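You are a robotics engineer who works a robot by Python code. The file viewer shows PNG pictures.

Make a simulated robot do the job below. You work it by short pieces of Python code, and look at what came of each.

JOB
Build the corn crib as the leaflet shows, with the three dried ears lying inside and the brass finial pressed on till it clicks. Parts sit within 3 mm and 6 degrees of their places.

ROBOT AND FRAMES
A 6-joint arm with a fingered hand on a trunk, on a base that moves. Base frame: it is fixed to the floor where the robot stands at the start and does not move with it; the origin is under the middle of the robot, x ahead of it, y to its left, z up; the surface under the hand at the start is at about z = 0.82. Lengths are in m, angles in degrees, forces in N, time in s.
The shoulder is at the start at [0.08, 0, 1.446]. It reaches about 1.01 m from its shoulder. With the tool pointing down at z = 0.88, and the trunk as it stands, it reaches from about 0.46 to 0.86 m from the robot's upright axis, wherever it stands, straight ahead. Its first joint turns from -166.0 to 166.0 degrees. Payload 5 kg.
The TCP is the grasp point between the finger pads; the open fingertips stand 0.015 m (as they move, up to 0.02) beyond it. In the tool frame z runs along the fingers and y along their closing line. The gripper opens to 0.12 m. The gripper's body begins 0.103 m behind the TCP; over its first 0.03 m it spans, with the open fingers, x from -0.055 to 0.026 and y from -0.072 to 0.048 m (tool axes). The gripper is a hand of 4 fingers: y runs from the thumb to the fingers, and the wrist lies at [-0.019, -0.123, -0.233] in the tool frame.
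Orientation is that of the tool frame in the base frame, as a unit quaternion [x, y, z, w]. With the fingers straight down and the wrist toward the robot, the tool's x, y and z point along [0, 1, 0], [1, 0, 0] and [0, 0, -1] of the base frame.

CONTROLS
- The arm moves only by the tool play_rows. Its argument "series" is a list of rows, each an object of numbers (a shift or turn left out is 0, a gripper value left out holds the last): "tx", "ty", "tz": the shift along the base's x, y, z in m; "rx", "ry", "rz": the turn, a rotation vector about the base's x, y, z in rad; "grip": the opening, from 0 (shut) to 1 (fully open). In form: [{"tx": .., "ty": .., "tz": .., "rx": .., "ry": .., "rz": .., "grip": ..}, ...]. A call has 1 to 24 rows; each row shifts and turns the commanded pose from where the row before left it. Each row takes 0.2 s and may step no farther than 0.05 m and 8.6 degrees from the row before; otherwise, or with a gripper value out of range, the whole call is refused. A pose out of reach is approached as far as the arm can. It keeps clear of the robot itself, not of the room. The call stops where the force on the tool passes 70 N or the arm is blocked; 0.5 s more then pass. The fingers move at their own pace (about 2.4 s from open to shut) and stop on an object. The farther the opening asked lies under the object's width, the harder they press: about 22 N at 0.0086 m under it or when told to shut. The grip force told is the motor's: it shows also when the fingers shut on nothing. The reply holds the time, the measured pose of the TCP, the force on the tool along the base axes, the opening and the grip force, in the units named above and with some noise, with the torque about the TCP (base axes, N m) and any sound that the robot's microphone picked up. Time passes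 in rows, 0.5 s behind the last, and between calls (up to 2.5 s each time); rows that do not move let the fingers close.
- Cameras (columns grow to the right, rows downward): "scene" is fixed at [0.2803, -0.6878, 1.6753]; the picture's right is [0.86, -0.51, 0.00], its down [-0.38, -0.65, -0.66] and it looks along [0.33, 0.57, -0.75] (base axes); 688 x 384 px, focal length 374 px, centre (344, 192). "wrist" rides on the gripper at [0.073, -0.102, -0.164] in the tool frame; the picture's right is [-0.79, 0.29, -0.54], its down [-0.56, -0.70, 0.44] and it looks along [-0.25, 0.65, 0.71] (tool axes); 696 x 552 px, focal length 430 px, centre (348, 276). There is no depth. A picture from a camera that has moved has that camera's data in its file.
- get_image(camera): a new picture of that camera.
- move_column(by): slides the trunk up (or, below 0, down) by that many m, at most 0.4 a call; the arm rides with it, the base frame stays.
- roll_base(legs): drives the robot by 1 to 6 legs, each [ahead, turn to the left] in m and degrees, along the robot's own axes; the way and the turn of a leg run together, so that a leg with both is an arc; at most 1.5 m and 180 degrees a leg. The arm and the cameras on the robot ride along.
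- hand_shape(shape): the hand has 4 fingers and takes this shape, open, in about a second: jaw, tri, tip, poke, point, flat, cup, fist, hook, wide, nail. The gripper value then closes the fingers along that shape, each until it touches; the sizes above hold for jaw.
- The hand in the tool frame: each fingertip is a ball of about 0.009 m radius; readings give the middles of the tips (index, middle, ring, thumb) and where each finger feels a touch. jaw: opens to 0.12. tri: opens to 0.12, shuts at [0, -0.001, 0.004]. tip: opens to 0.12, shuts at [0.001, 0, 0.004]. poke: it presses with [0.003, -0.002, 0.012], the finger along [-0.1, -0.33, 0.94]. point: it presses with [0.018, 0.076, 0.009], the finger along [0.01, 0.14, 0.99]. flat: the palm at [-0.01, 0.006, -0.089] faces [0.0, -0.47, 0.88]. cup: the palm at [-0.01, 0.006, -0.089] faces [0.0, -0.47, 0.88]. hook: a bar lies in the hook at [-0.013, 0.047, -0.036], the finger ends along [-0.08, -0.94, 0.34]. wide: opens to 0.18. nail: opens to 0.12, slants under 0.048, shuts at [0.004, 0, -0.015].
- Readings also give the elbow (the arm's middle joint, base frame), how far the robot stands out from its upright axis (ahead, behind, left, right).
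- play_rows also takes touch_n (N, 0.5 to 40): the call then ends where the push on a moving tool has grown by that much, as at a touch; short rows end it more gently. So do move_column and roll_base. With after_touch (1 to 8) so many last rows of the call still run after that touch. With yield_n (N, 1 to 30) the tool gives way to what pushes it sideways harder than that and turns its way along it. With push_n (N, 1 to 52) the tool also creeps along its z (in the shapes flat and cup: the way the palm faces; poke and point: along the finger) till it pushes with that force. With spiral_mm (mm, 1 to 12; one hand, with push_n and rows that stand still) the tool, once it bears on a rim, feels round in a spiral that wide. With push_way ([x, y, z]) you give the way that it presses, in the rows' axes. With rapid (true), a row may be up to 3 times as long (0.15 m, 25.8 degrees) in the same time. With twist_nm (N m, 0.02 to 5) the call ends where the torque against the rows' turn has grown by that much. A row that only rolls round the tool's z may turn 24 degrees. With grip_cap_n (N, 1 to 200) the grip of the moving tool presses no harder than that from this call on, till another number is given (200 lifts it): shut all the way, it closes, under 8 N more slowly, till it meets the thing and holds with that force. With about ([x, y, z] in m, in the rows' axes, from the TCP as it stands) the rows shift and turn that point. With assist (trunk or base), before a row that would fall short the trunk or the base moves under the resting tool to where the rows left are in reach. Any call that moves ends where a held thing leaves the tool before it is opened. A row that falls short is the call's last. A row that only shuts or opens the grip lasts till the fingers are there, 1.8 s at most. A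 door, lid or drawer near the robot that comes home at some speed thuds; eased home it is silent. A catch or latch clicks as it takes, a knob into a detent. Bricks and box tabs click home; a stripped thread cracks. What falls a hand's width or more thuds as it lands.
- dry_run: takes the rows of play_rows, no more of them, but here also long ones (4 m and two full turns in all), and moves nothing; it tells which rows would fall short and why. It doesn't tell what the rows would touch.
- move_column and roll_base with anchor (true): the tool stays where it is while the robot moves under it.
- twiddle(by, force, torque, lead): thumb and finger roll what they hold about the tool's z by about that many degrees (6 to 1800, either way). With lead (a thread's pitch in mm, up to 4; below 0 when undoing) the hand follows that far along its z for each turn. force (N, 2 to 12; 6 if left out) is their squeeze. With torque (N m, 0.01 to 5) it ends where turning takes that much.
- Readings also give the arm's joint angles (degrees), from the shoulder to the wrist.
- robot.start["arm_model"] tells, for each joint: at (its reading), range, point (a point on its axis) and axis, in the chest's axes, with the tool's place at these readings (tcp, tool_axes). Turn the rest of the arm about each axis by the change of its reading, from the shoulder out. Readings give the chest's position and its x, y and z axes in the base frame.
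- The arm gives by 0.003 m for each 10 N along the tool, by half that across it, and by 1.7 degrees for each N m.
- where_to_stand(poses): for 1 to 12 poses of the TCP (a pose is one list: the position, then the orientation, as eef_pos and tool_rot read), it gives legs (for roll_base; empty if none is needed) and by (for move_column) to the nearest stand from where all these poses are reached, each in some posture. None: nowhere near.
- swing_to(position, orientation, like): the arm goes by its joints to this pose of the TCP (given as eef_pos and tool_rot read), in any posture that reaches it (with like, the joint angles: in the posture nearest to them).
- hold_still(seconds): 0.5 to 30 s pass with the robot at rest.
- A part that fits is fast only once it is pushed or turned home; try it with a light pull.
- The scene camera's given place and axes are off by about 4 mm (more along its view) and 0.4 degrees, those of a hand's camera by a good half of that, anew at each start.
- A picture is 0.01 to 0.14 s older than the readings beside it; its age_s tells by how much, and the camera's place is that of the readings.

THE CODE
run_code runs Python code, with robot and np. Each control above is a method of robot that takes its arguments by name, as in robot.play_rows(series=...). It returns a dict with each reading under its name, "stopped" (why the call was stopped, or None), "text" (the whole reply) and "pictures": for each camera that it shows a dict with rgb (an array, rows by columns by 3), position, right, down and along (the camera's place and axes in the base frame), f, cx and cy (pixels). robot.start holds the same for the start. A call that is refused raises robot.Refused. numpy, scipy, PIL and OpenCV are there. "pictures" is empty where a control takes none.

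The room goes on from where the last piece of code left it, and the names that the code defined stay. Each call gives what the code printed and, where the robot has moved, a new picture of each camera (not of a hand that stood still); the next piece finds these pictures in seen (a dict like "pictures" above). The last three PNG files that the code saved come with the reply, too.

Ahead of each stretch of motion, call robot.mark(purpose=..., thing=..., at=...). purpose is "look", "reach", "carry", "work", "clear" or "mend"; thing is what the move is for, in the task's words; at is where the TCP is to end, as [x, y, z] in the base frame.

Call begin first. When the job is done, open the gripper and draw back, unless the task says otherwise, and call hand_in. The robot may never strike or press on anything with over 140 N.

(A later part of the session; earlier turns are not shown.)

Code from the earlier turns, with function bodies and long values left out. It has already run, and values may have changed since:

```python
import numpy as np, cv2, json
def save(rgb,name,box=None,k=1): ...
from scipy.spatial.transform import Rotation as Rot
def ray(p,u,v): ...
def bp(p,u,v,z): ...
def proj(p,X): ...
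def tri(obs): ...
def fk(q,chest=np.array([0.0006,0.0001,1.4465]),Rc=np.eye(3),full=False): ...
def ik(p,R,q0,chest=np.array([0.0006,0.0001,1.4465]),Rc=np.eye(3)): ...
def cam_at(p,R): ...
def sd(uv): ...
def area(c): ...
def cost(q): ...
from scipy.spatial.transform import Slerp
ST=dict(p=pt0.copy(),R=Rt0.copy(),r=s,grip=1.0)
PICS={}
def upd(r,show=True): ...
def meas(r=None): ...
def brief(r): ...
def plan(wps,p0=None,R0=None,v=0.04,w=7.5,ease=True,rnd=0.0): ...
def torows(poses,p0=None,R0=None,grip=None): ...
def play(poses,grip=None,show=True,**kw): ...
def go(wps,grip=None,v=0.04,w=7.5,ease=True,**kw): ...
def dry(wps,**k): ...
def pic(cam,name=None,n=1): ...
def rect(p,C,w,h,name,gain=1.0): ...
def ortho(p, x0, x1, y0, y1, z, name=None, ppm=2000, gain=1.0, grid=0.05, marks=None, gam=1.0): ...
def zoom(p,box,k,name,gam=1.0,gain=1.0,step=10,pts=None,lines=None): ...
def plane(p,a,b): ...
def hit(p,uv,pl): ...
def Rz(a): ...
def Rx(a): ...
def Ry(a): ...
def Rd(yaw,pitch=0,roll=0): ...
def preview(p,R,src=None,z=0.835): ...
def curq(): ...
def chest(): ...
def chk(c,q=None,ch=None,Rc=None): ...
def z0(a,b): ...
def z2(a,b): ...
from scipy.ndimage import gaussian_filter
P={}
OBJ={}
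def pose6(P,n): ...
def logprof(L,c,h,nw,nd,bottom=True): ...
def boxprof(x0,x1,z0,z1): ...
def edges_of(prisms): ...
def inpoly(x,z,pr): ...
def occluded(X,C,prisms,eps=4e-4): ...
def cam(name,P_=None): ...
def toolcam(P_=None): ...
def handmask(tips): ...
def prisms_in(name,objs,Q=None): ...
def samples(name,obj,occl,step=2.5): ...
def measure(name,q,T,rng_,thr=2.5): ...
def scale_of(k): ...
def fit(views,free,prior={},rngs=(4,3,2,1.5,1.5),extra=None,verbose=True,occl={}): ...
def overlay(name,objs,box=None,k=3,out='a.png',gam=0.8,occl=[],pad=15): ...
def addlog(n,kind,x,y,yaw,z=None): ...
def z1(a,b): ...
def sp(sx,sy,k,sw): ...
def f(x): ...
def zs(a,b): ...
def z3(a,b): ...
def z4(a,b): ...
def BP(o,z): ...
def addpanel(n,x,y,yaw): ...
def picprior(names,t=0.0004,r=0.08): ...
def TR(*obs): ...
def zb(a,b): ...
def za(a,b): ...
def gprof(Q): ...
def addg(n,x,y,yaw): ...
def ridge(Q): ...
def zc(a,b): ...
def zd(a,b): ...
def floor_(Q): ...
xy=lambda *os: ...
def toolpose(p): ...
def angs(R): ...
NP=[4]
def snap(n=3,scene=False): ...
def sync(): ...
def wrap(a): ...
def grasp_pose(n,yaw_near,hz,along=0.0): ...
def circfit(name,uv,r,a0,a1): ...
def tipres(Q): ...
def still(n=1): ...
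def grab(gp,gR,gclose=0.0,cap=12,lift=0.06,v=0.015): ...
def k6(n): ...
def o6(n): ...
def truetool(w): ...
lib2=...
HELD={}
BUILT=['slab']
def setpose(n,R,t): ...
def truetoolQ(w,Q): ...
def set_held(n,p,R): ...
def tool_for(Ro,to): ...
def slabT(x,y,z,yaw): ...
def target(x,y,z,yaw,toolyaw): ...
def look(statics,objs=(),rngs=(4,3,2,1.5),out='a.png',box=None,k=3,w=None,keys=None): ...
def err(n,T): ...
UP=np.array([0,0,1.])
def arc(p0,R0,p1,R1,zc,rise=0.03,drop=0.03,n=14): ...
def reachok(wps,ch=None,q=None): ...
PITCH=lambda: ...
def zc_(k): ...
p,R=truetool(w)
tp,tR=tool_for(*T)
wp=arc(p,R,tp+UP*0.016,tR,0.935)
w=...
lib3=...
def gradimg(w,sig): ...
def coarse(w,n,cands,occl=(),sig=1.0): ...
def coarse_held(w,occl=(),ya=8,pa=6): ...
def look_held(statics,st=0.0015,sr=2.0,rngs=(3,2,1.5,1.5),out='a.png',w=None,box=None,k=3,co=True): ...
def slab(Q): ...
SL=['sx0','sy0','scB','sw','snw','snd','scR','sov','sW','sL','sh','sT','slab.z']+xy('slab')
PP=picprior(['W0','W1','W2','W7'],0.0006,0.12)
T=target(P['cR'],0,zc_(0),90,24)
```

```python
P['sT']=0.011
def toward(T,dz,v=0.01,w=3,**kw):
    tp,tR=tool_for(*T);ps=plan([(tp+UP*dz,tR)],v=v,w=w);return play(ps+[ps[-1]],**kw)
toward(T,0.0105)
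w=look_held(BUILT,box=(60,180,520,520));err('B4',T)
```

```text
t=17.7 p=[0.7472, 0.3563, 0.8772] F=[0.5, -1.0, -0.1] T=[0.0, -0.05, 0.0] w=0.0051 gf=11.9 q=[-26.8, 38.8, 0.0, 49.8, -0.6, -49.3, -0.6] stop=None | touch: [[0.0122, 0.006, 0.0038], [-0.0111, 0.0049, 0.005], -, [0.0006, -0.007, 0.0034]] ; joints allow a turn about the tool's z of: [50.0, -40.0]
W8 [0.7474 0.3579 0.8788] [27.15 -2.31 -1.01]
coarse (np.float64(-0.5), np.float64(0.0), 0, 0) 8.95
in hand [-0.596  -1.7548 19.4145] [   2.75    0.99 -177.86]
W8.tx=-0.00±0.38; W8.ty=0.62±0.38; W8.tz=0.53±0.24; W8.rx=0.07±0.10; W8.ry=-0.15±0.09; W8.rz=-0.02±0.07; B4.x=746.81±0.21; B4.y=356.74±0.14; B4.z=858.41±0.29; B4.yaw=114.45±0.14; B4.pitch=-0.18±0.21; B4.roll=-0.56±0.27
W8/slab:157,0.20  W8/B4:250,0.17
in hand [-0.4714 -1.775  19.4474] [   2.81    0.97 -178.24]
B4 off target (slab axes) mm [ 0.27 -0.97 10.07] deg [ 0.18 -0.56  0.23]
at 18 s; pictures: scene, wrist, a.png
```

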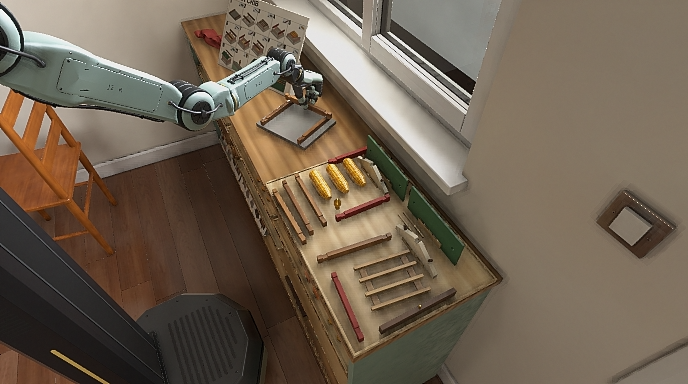

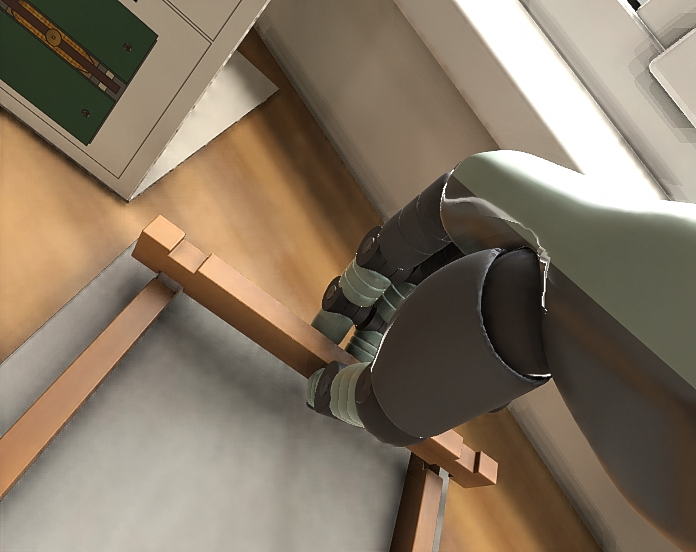

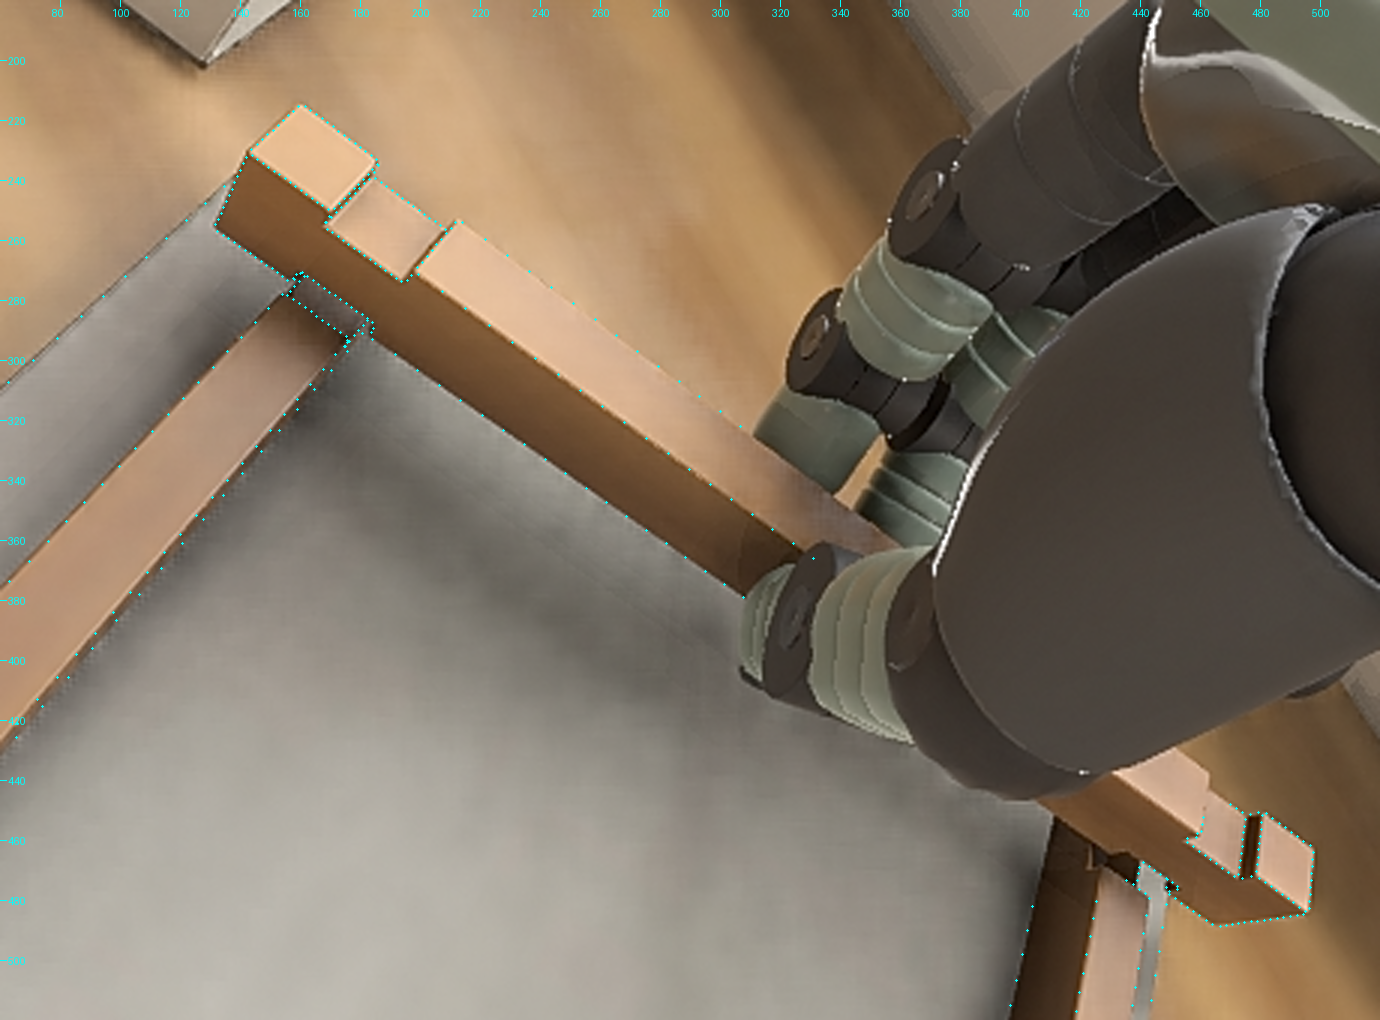

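```python
def seat(T,touch=3.0,over=0.0015,step=0.003,fixrot=False):
    Ro,to=pose6(P,HELD['n']);dz=to[2]-T[1][2]
    tp,tR=tool_for(*T)
    if not fixrot:   # keep small tilts, correct only turn and place
        a=np.degrees(Rot.from_matrix(T[0]@Ro.T).as_rotvec()[2]);tR=Rz(a)@ST['R'];tp=T[1]-tR@HELD['t']
    zs_=np.r_[dz-0.0005,np.arange(dz-0.0005-step,-over+0.0005,-step),-over]
    return play([(tp+UP*z,tR) for z in zs_],touch_n=touch)
seat(T)
w=look_held(BUILT,box=(60,180,520,520));err('B4',T)
```

```text
t=19.4 p=[0.7461, 0.3568, 0.8681] F=[1.0, 0.4, -0.4] T=[0.01, 0.01, 0.01] w=0.0052 gf=12.1 q=[-26.9, 39.1, 0.0, 47.7, -0.7, -47.5, -0.5] stop=stopped in row 5: the force on the tool changed by as much as was asked; the commanded pose now lies on the row's line, as far along as the tool got | touch: [[0.0119, 0.006, 0.0045], [-0.0115, 0.0054, 0.0049], -, [0.0003, -0.0071, 0.0034]] ; joints allow a turn about the tool's z of: [50.0, -30.0] ; stopped in row 5: the force on the tool changed by as much as was asked; the commanded pose now lies on the row's line, as far along as the tool got
W9 [0.7473 0.3575 0.8683] [27.16 -2.4  -0.99]
coarse (np.float64(0.0), np.float64(0.0), 0, 0) 8.77
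in hand [-0.4714 -1.775  19.4474] [   2.81    0.97 -178.24]
W9.tx=0.01±0.36; W9.ty=-0.27±0.36; W9.tz=-0.56±0.23; W9.rx=0.08±0.10; W9.ry=-0.12±0.09; W9.rz=-0.01±0.06; B4.x=746.37±0.21; B4.y=357.04±0.13; B4.z=849.21±0.29; B4.yaw=114.31±0.14; B4.pitch=0.02±0.21; B4.roll=-0.81±0.29
W9/slab:171,0.24  W9/B4:226,0.17
in hand [-0.4989 -1.733  19.4073] [   2.95    0.74 -178.39]
B4 off target (slab axes) mm [-0.02 -0.52  0.87] deg [-0.02 -0.81  0.08]
at 19 s; pictures: scene, wrist, a.png
```

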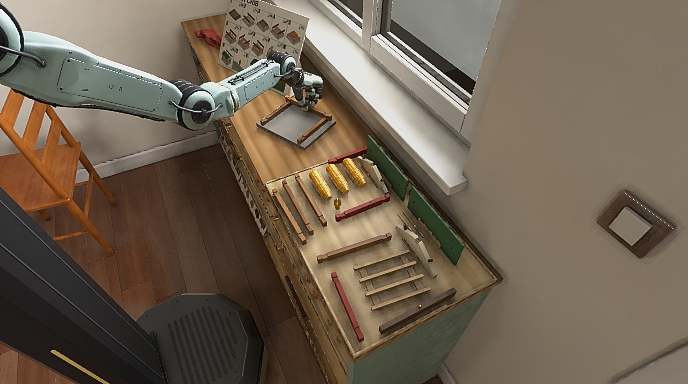

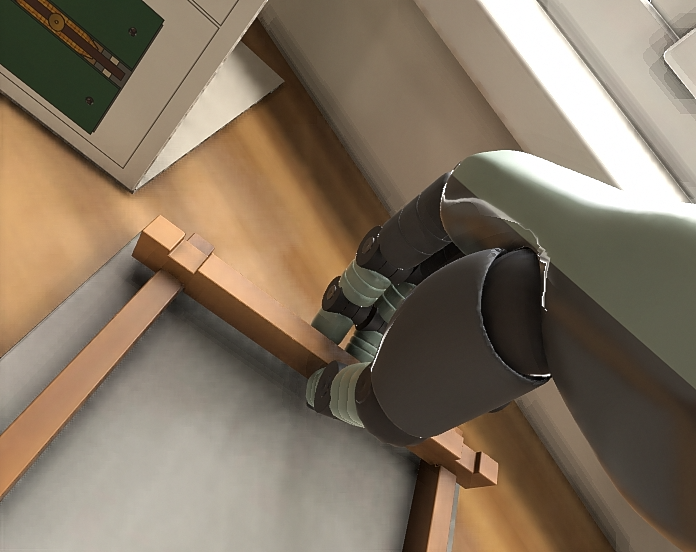

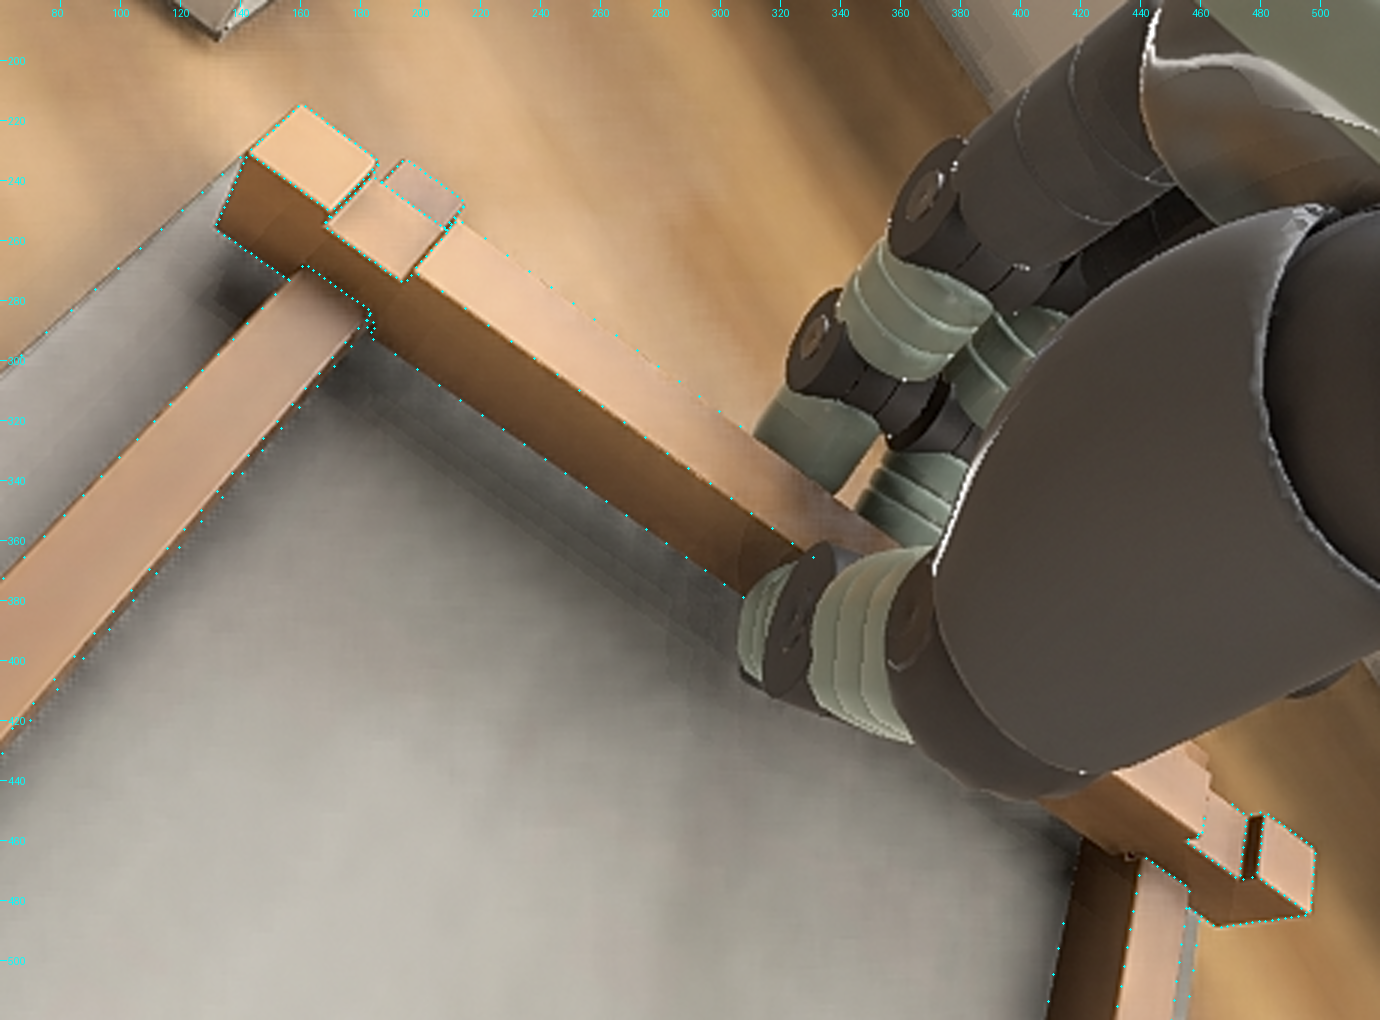

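```python
def release(g=0.2,up=0.035,thing='brown log',snap_=True):
    robot.mark(purpose='clear',thing=thing,at=(ST['p']+UP*up).tolist())
    ps=still(2)+plan([(ST['p']+UP*up,None)],v=0.02)
    r=play(ps,grip=[g]+[None]*(len(ps)-1));BUILT.append(HELD['n']);return r
def checkplaced(n,T,others=None,out='a.png',**k):
    others=[b for b in BUILT if b!=n] if others is None else others
    w=snap();setpose(n,*T)
    fit({w:others+[n]},k6(w)+o6(n),{**picprior([w],0.0008,0.15),n+'.roll':(P[n+'.roll'],0.7),n+'.z':(P[n+'.z'],0.001)},rngs=(4,3,2,1.5))
    ST['p'],ST['R']=truetool(w);err(n,T)
    if out: overlay(w,others+[n],out=out,**{**dict(box=(0,120,560,552),k=2.6),**k})
    return w
release();w=checkplaced('B4',T)
```

```text
t=21.7 p=[0.747, 0.3562, 0.904] F=[0.5, -0.1, 0.2] T=[0.01, -0.02, 0.03] w=0.0263 gf=0.0 q=[-26.8, 38.0, 0.0, 55.6, -0.6, -54.3, -0.6] stop=None | joints allow a turn about the tool's z of: [60.0, -40.0]
W10 [0.7453 0.3588 0.9051] [27.16 -2.41 -0.89]
W10.tx=0.96±0.42; W10.ty=1.44±0.41; W10.tz=1.30±0.27; W10.rx=0.06±0.09; W10.ry=-0.02±0.09; W10.rz=-0.08±0.07; B4.x=746.36±0.25; B4.y=357.08±0.16; B4.z=848.58±0.41; B4.yaw=114.16±0.17; B4.pitch=0.34±0.30; B4.roll=0.75±0.29
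W10/slab:165,0.20  W10/B4:192,0.15
B4 off target (slab axes) mm [-0.01 -0.48  0.24] deg [-0.34  0.75 -0.07]
at 22 s; pictures: scene, wrist, a.png
```

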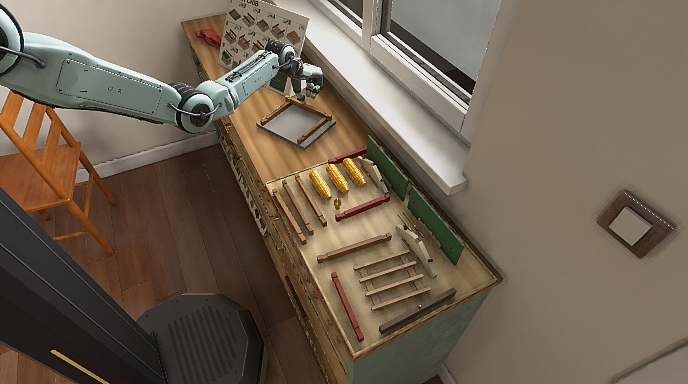

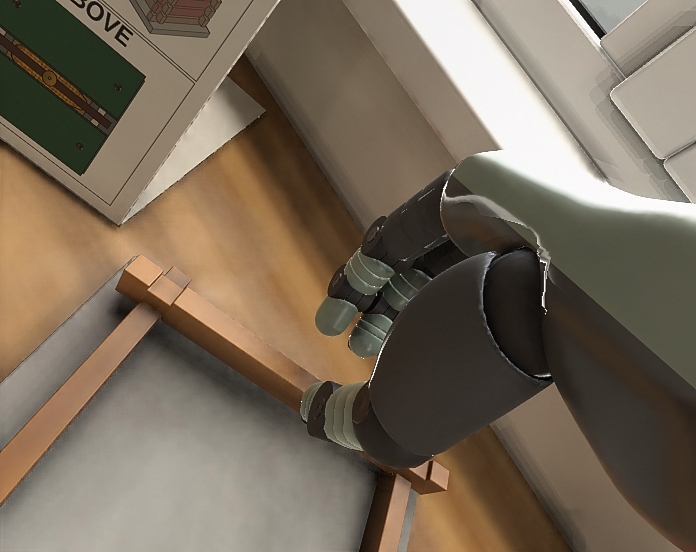

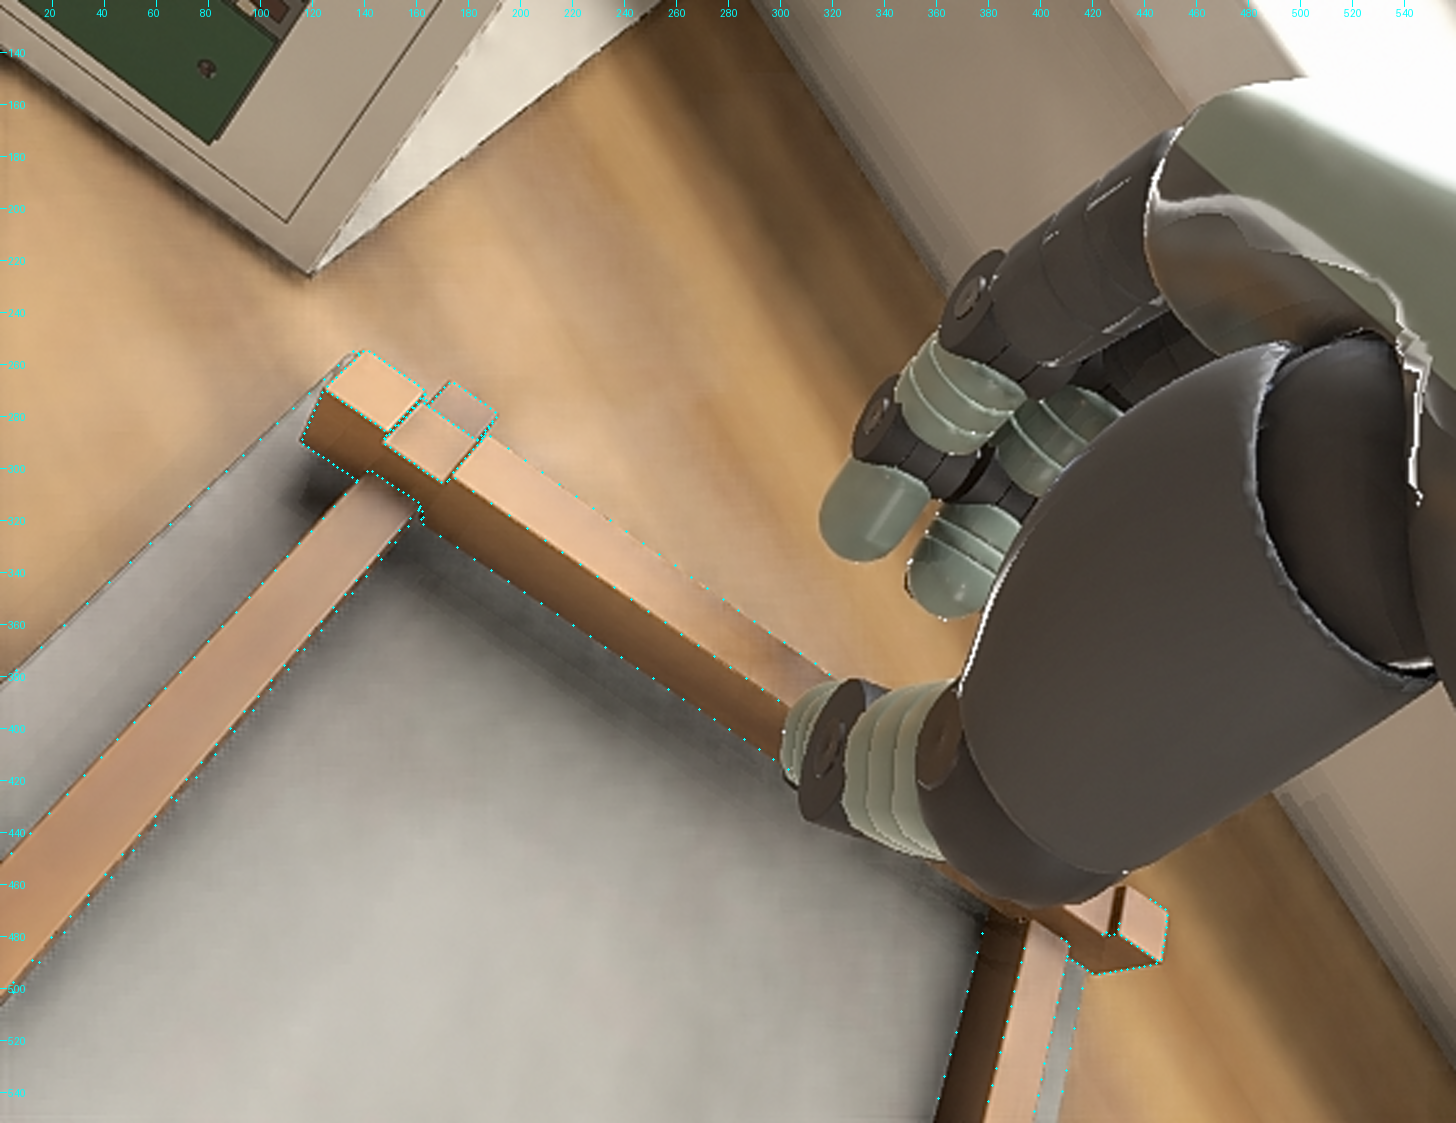

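```python
def settle(n,z=None):
    P[n+'.roll']=0.;P[n+'.pitch']=0.
    if z is not None: P[n+'.z']=z
settle('B4',T[1][2])
def snap(n=3,scene=False):
    NP[0]+=1;name='W%d'%NP[0]
    ps=[robot.get_image(camera='wrist')['pictures']['wrist'] for _ in range(n+1)]
    p=dict(ps[-1]);p['rgb']=np.mean([x['rgb'].astype('float32') for x in ps[1:]],0);p['mask']=handmask(ST['r']['fingertips']);PICS[name]=p
    t=proj(toolcam(),np.array(ST['r']['fingertips'][3]));cv2.circle(p['mask'],(int(t[0]+8),int(t[1]+4)),26,0,-1)
    a,R=toolpose(p);b=np.array(ST['r']['eef_pos']);d=(b-a)*0.6 if np.linalg.norm(a-b)<0.005 else 0*a
    p['position']=p['position']+d;p['tp'],p['tR']=a+d,R;ST['p'],ST['R']=a+d,R.copy();p['tips']=ST['r']['fingertips']
    if scene: pic('scene','S%d'%NP[0],4)
    print(name,p['tp'],angs(p['tR']));return name
def grasp_pose(n,yaw_near,hz,along=0.0,dyaw=2.5,pitch=0.0,yoff=0.0017):
    R,t=pose6(P,n);yaw=P[n+'.yaw']+90
    if abs(wrap(yaw-yaw_near))>90: yaw+=180
    Rt=Rd(wrap(yaw+dyaw),pitch);ax=Rd(wrap(yaw))[:,0]
    return t+UP*(hz-0.0045)+ax*along+Rt@np.array([0.0005,yoff,-0.0045]),Rt
def fetch(n,yaw_near,hz,thing,zc=0.935,g=0.22,hover=0.03,statics=(),rise=0.0,**k):
    gp,gR=grasp_pose(n,yaw_near,hz,**k);wp=arc(ST['p'],ST['R'],gp+UP*hover,gR,zc,rise=rise,drop=0.02)
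    if not reachok(wp+[(gp,gR)]): return None
    robot.mark(purpose='reach',thing=thing,at=gp.tolist());go(wp,grip=g)
    return look(statics,[n],box=(0,100,560,552),k=2.6)
w=fetch('B5',-95,0.018,'brown log',statics=['G2','P2','R1','FL'])
```

```text
ik err 0.0 qmin [ -27.   16.   60.  -38. -102.    1.] qmax [ 12.  37.  98.  -1. -58.  81.] end [ 12.  19.  78. -37. -92.  81.]
t=25.9 p=[0.5851, -0.2369, 0.8771] F=[0.8, 0.5, -0.7] T=[0.0, 0.0, 0.0] w=0.028 gf=0.0 q=[13.0, 19.6, 0.0, 82.8, -36.4, -96.1, 77.1] stop=None | joints allow a turn about the tool's z of: [80.0, -210.0]
W11 [ 0.5854 -0.2369  0.8775] [-96.32   0.43  -0.03]
W11.tx=-0.59±0.27; W11.ty=0.38±0.18; W11.tz=0.72±0.13; W11.rx=-0.06±0.03; W11.ry=0.01±0.05; W11.rz=-0.01±0.04; B5.x=586.88±0.09; B5.y=-233.63±0.11; B5.yaw=-9.04±0.05
W11/G2:259,0.25  W11/P2:20,0.32  W11/FL:443,0.40  W11/B5:220,0.13
at 26 s; pictures: scene, wrist, a.png
```

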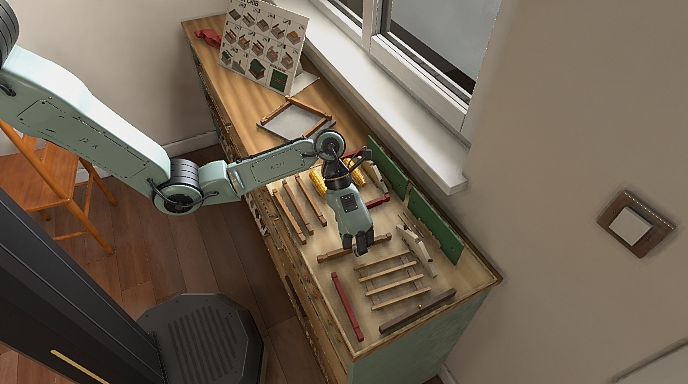

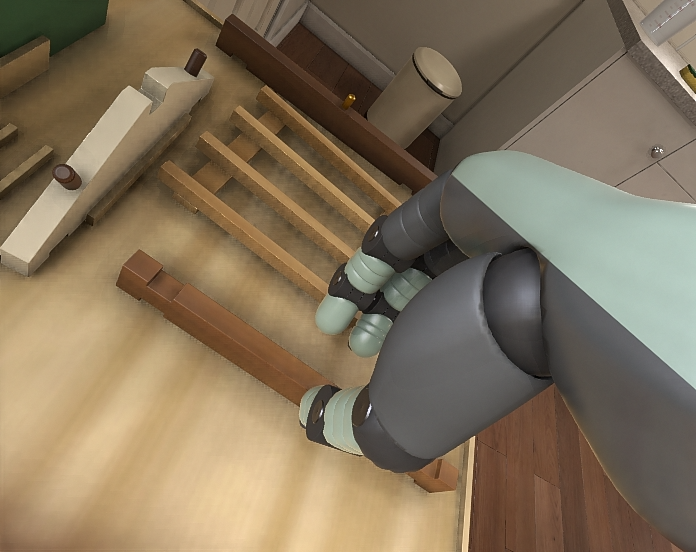

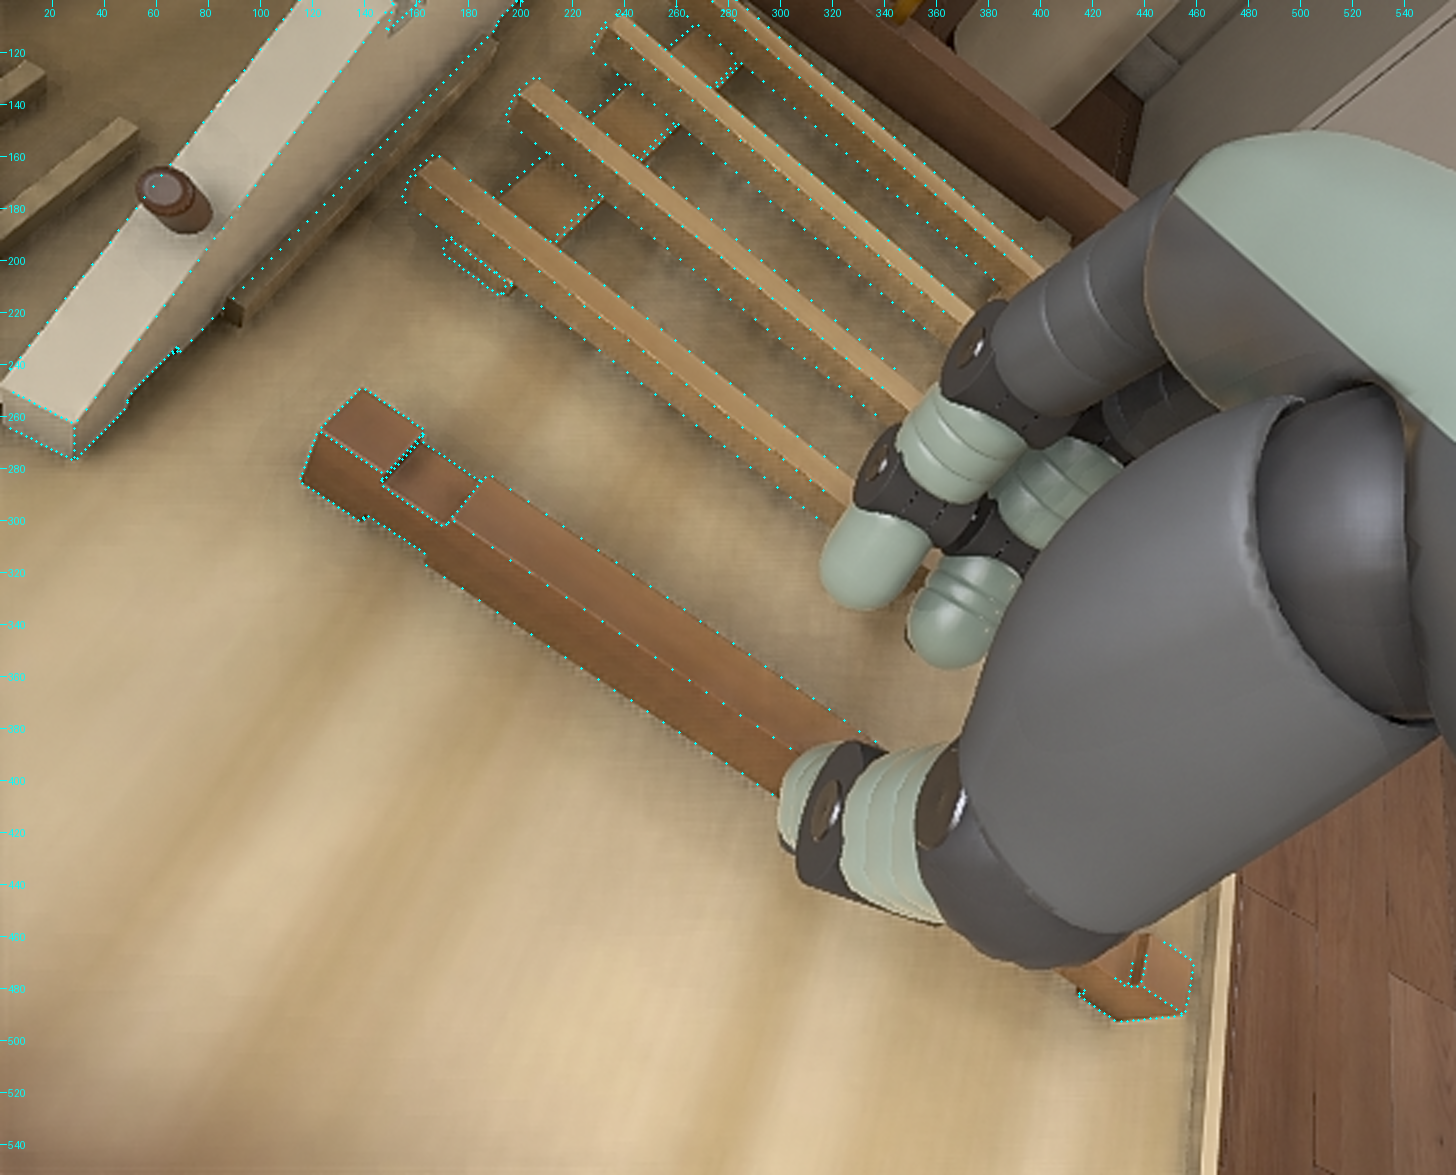

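```python
def take(n,yaw_near,hz,cap=12,**k):
    gp,gR=grasp_pose(n,yaw_near,hz,**k);r=grab(gp,gR,cap=cap)
    w=snap();set_held(n,ST['p'],ST['R']);return w
def carry(T,thing,zc=0.935,hover=0.014,rise=0.03,drop=0.025):
    tp,tR=tool_for(*T);wp=arc(ST['p'],ST['R'],tp+UP*hover,tR,zc,rise=rise,drop=drop)
    if not reachok(wp+[(tp,tR)]): return False
    robot.mark(purpose='carry',thing=thing,at=tp.tolist());go(wp);return True
w=take('B5',-95,0.018)
look_held(['G2','FL'],w=w,out='b.png')
T=target(-P['cR'],0,zc_(0),90,24)
if ST['r']['gripper_width']>0.003 and carry(T,'brown log'):
    w=look_held(BUILT);err('B5',T)
```

```text
t=28.3 p=[0.5879, -0.2366, 0.8477] F=[-1.0, 0.1, 0.1] T=[0.01, 0.0, 0.01] w=0.0095 gf=12.4 q=[12.5, 19.9, 0.0, 77.4, -36.8, -92.5, 80.8] stop=None | mean force: [0.07, -0.04, 0.19] ; touch: [[0.0117, 0.0045, 0.0045], [-0.011, 0.0033, 0.0034], -, [-0.0003, -0.0092, 0.0029]] ; joints allow a turn about the tool's z of: [70.0, -190.0]
W12 [ 0.5884 -0.2365  0.8477] [-96.79  -0.06  -0.14]
in hand [-1.8223 -2.6574 18.7519] [   2.25    0.14 -179.94]
coarse (np.float64(1.0), np.float64(0.0), 0, -0.001) 7.56
in hand [-1.7756 -3.6888 18.7519] [   3.25    0.14 -179.94]
W12.tx=-0.28±0.28; W12.ty=1.03±0.19; W12.tz=-0.08±0.16; W12.rx=0.02±0.04; W12.ry=-0.01±0.05; W12.rz=0.02±0.04; B5.x=587.13±0.09; B5.y=-231.19±0.19; B5.z=828.75±0.31; B5.yaw=-9.75±0.12; B5.pitch=-0.19±0.19; B5.roll=1.12±0.25
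W12/G2:266,0.24  W12/FL:446,0.37  W12/B5:259,0.16
in hand [-1.6049 -4.2863 18.3316] [   2.96    0.3  -178.81]
ik err 0.0 qmin [ -28.    9.   82.  -38. -102.    0.] qmax [ 12.  20. 108.  -1. -63.  78.] end [-28.  17.  85.  -1. -63.   1.]
t=32.8 p=[0.6247, 0.3026, 0.883] F=[-0.2, -0.6, 0.0] T=[-0.03, -0.01, 0.0] w=0.0073 gf=11.7 q=[-27.4, 17.3, 0.0, 86.7, -0.1, -66.0, -0.2] stop=None | touch: [[0.0119, 0.004, 0.0034], [-0.01, 0.0028, 0.0052], -, [0.0012, -0.0077, 0.0036]] ; joints allow a turn about the tool's z of: [110.0, -100.0]
W13 [0.6247 0.3039 0.8832] [27.46 -1.09 -0.24]
coarse (np.float64(0.5), np.float64(1.0), 0, 0) 8.31
in hand [-1.3258 -4.298  18.3575] [   3.46    1.3  -178.76]
W13.tx=-0.78±0.38; W13.ty=-1.50±0.21; W13.tz=1.28±0.10; W13.rx=-0.03±0.04; W13.ry=-0.16±0.08; W13.rz=-0.14±0.03; B5.x=622.67±0.15; B5.y=302.86±0.11; B5.z=863.32±0.27; B5.yaw=113.72±0.12; B5.pitch=-0.18±0.20; B5.roll=2.60±0.25
W13/slab:345,0.31  W13/B4:112,0.23  W13/B5:259,0.19
in hand [-1.3434 -4.0072 18.8757] [   3.89    0.35 -176.45]
B5 off target (slab axes) mm [ 1.02  0.84 14.98] deg [ 0.19  2.59 -0.5 ]
at 33 s; pictures: scene, wrist, b.png, a.png
```

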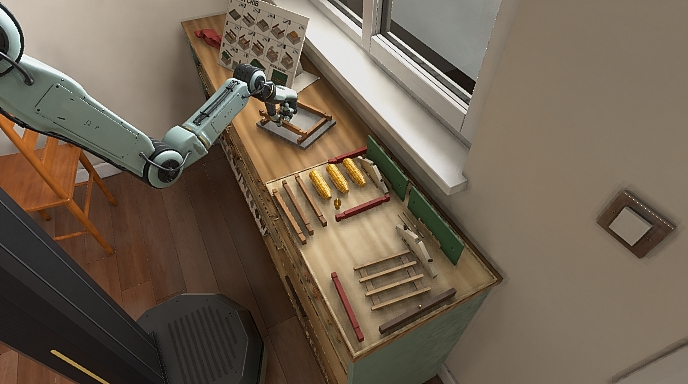

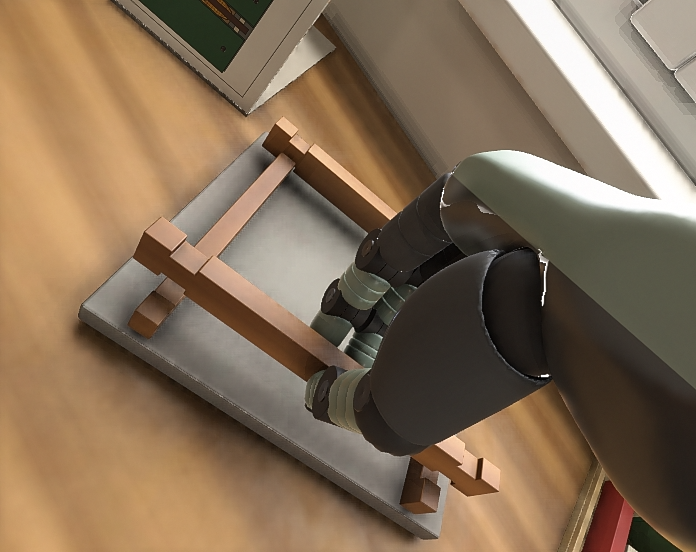

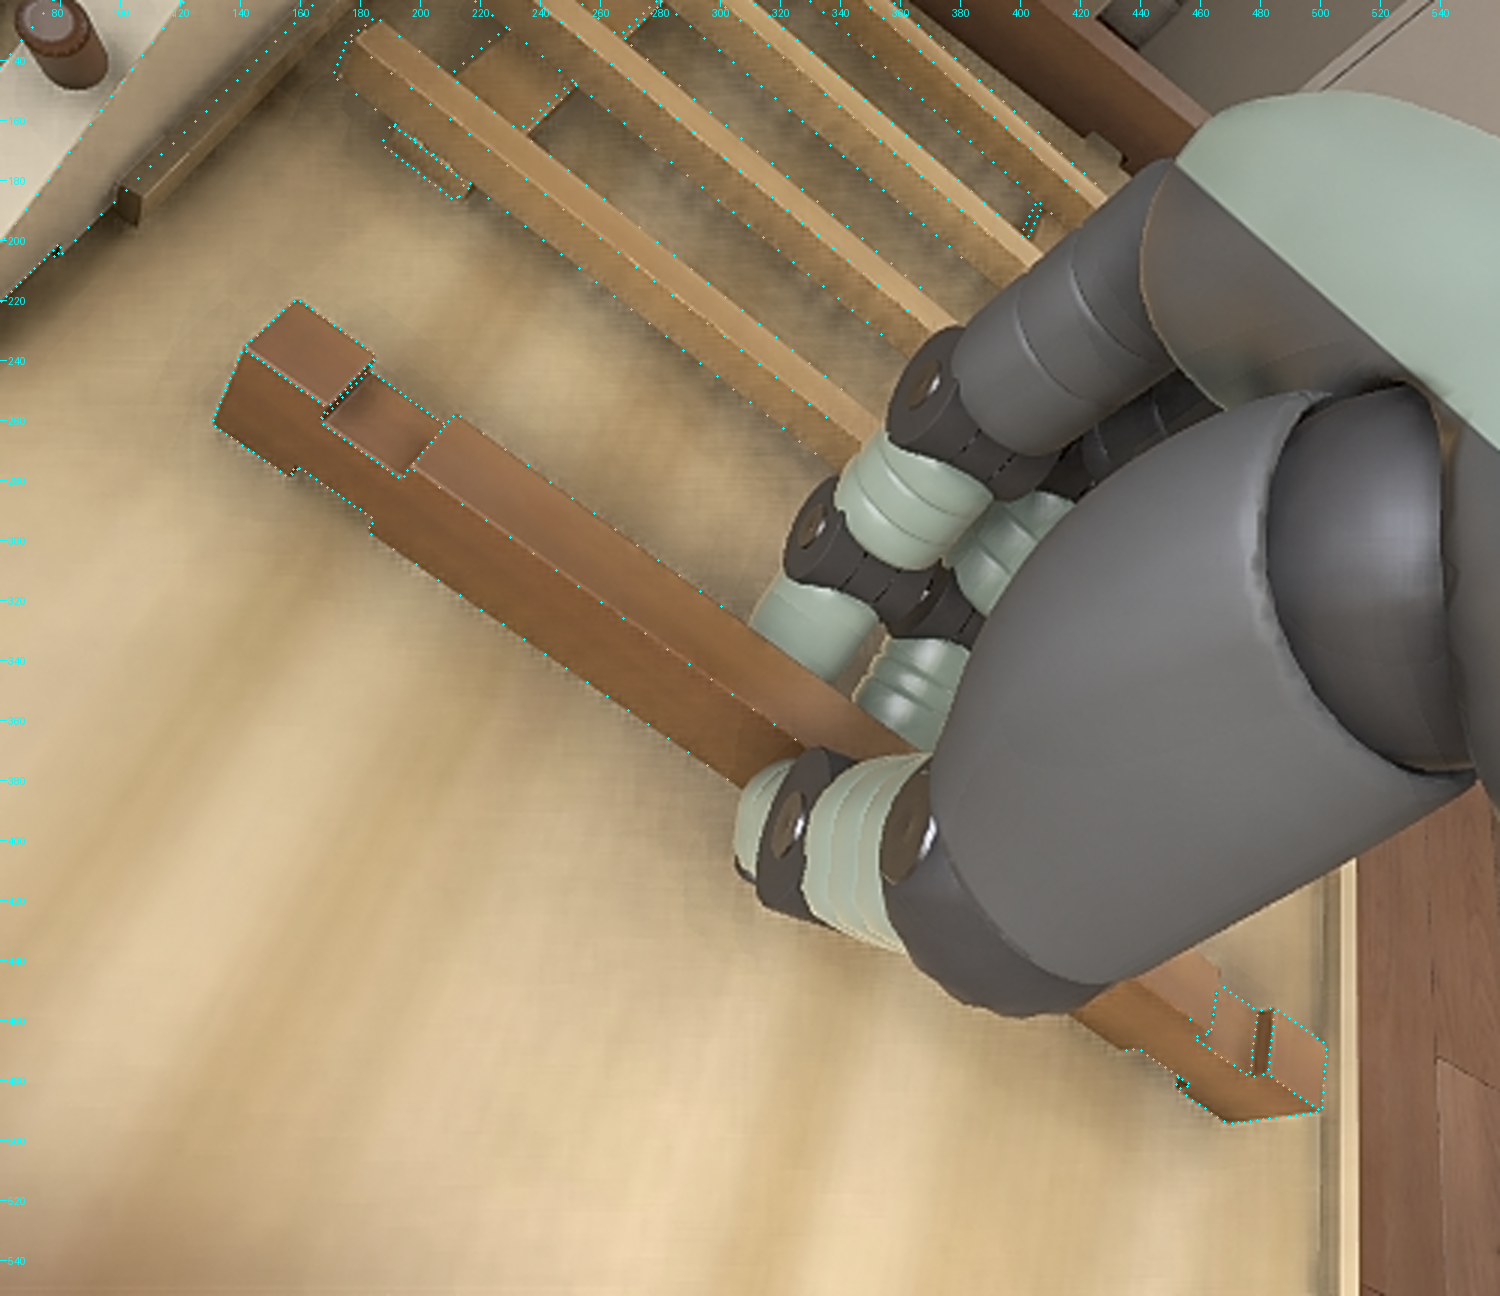

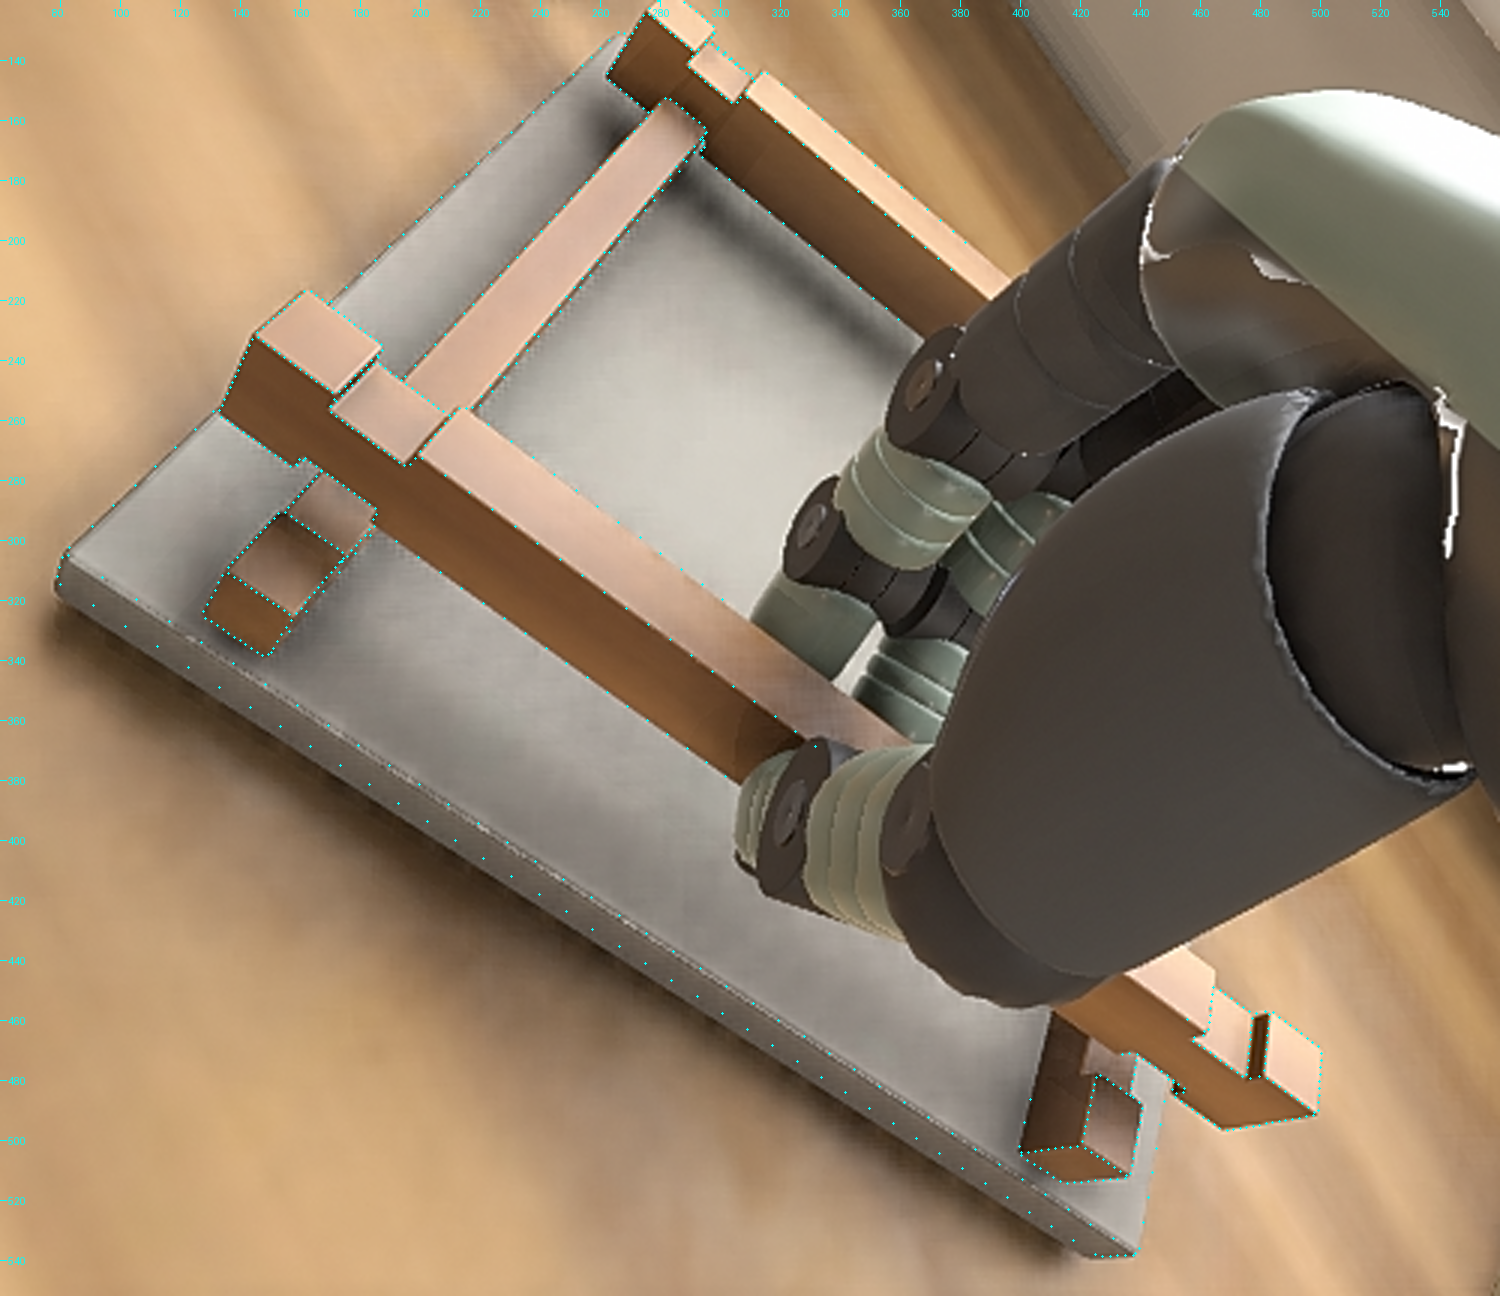

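```python
P['sT']=0.0135
def lower(T,statics=None,dz=0.0105,tol=0.0016,**k):
    statics=BUILT if statics is None else statics;n=HELD['n']
    toward(T,dz);w=look_held(statics,out='b.png',box=(60,120,560,552),k=2.4);err(n,T)
    Ro,to=pose6(P,n)
    if np.linalg.norm((to-T[1])[:2])>tol or abs(np.degrees(Rot.from_matrix(Ro@T[0].T).as_rotvec()[2]))>1.2: print('still off');return w
    seat(T,**k);w=look_held(statics);err(n,T);return w
w=lower(T)
```

```text
t=33.6 p=[0.6248, 0.3031, 0.8758] F=[0.7, -0.7, 0.2] T=[0.02, 0.02, 0.01] w=0.0073 gf=12.3 q=[-27.4, 15.2, 0.0, 87.8, -0.1, -62.2, -0.8] stop=None | touch: [[0.0122, 0.004, 0.004], [-0.0101, 0.0035, 0.0051], -, [0.0004, -0.008, 0.0028]] ; joints allow a turn about the tool's z of: [120.0, -110.0]
W14 [0.6248 0.3038 0.8763] [28.   -3.87 -0.67]
coarse (np.float64(0.0), np.float64(0.0), 0, 0) 9.18
in hand [-1.3434 -4.0072 18.8757] [   3.89    0.35 -176.45]
W14.tx=-0.32±0.35; W14.ty=-0.68±0.19; W14.tz=0.05±0.10; W14.rx=-0.16±0.04; W14.ry=-0.03±0.08; W14.rz=-0.14±0.03; B5.x=622.92±0.16; B5.y=301.34±0.12; B5.z=857.11±0.26; B5.yaw=114.09±0.14; B5.pitch=0.22±0.20; B5.roll=-0.12±0.25
W14/slab:347,0.31  W14/B4:108,0.20  W14/B5:260,0.16
in hand [-1.3426 -3.9945 18.9195] [   3.92    0.31 -176.38]
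B5 off target (slab axes) mm [ 0.63 -0.65  8.77] deg [-0.22 -0.11 -0.14]
t=35.1 p=[0.6219, 0.3024, 0.8698] F=[0.7, -0.4, 1.3] T=[-0.05, 0.01, -0.01] w=0.0074 gf=12.1 q=[-27.5, 15.1, 0.0, 86.7, -0.3, -61.1, -0.7] stop=stopped in row 5: the force on the tool changed by as much as was asked; the commanded pose now lies on the row's line, as far along as the tool got | touch: [[0.0117, 0.0039, 0.0035], [-0.0099, 0.0025, 0.0042], -, [0.0, -0.0085, 0.004]] ; joints allow a turn about the tool's z of: [120.0, -100.0] ; stopped in row 5: the force on the tool changed by as much as was asked; the commanded pose now lies on the row's line, as far along as the tool got
W15 [0.6222 0.3032 0.8702] [27.88 -3.75 -0.66]
coarse (np.float64(0.0), np.float64(-1.0), 0, 0) 8.94
in hand [-1.5941 -3.9945 18.8939] [   3.92   -0.69 -176.45]
W15.tx=-0.34±0.34; W15.ty=-1.49±0.19; W15.tz=1.51±0.10; W15.rx=-0.03±0.04; W15.ry=0.00±0.07; W15.rz=-0.18±0.03; B5.x=621.92±0.16; B5.y=301.55±0.12; B5.z=850.79±0.26; B5.yaw=113.73±0.15; B5.pitch=1.54±0.21; B5.roll=0.18±0.26
W15/slab:344,0.31  W15/B4:109,0.20  W15/B5:245,0.18
in hand [-1.6776 -4.1224 18.7497] [   4.15   -1.02 -176.09]
B5 off target (slab axes) mm [-0.2  -0.05  2.45] deg [-1.54  0.18 -0.5 ]
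at 35 s; pictures: scene, wrist, b.png, a.png
```

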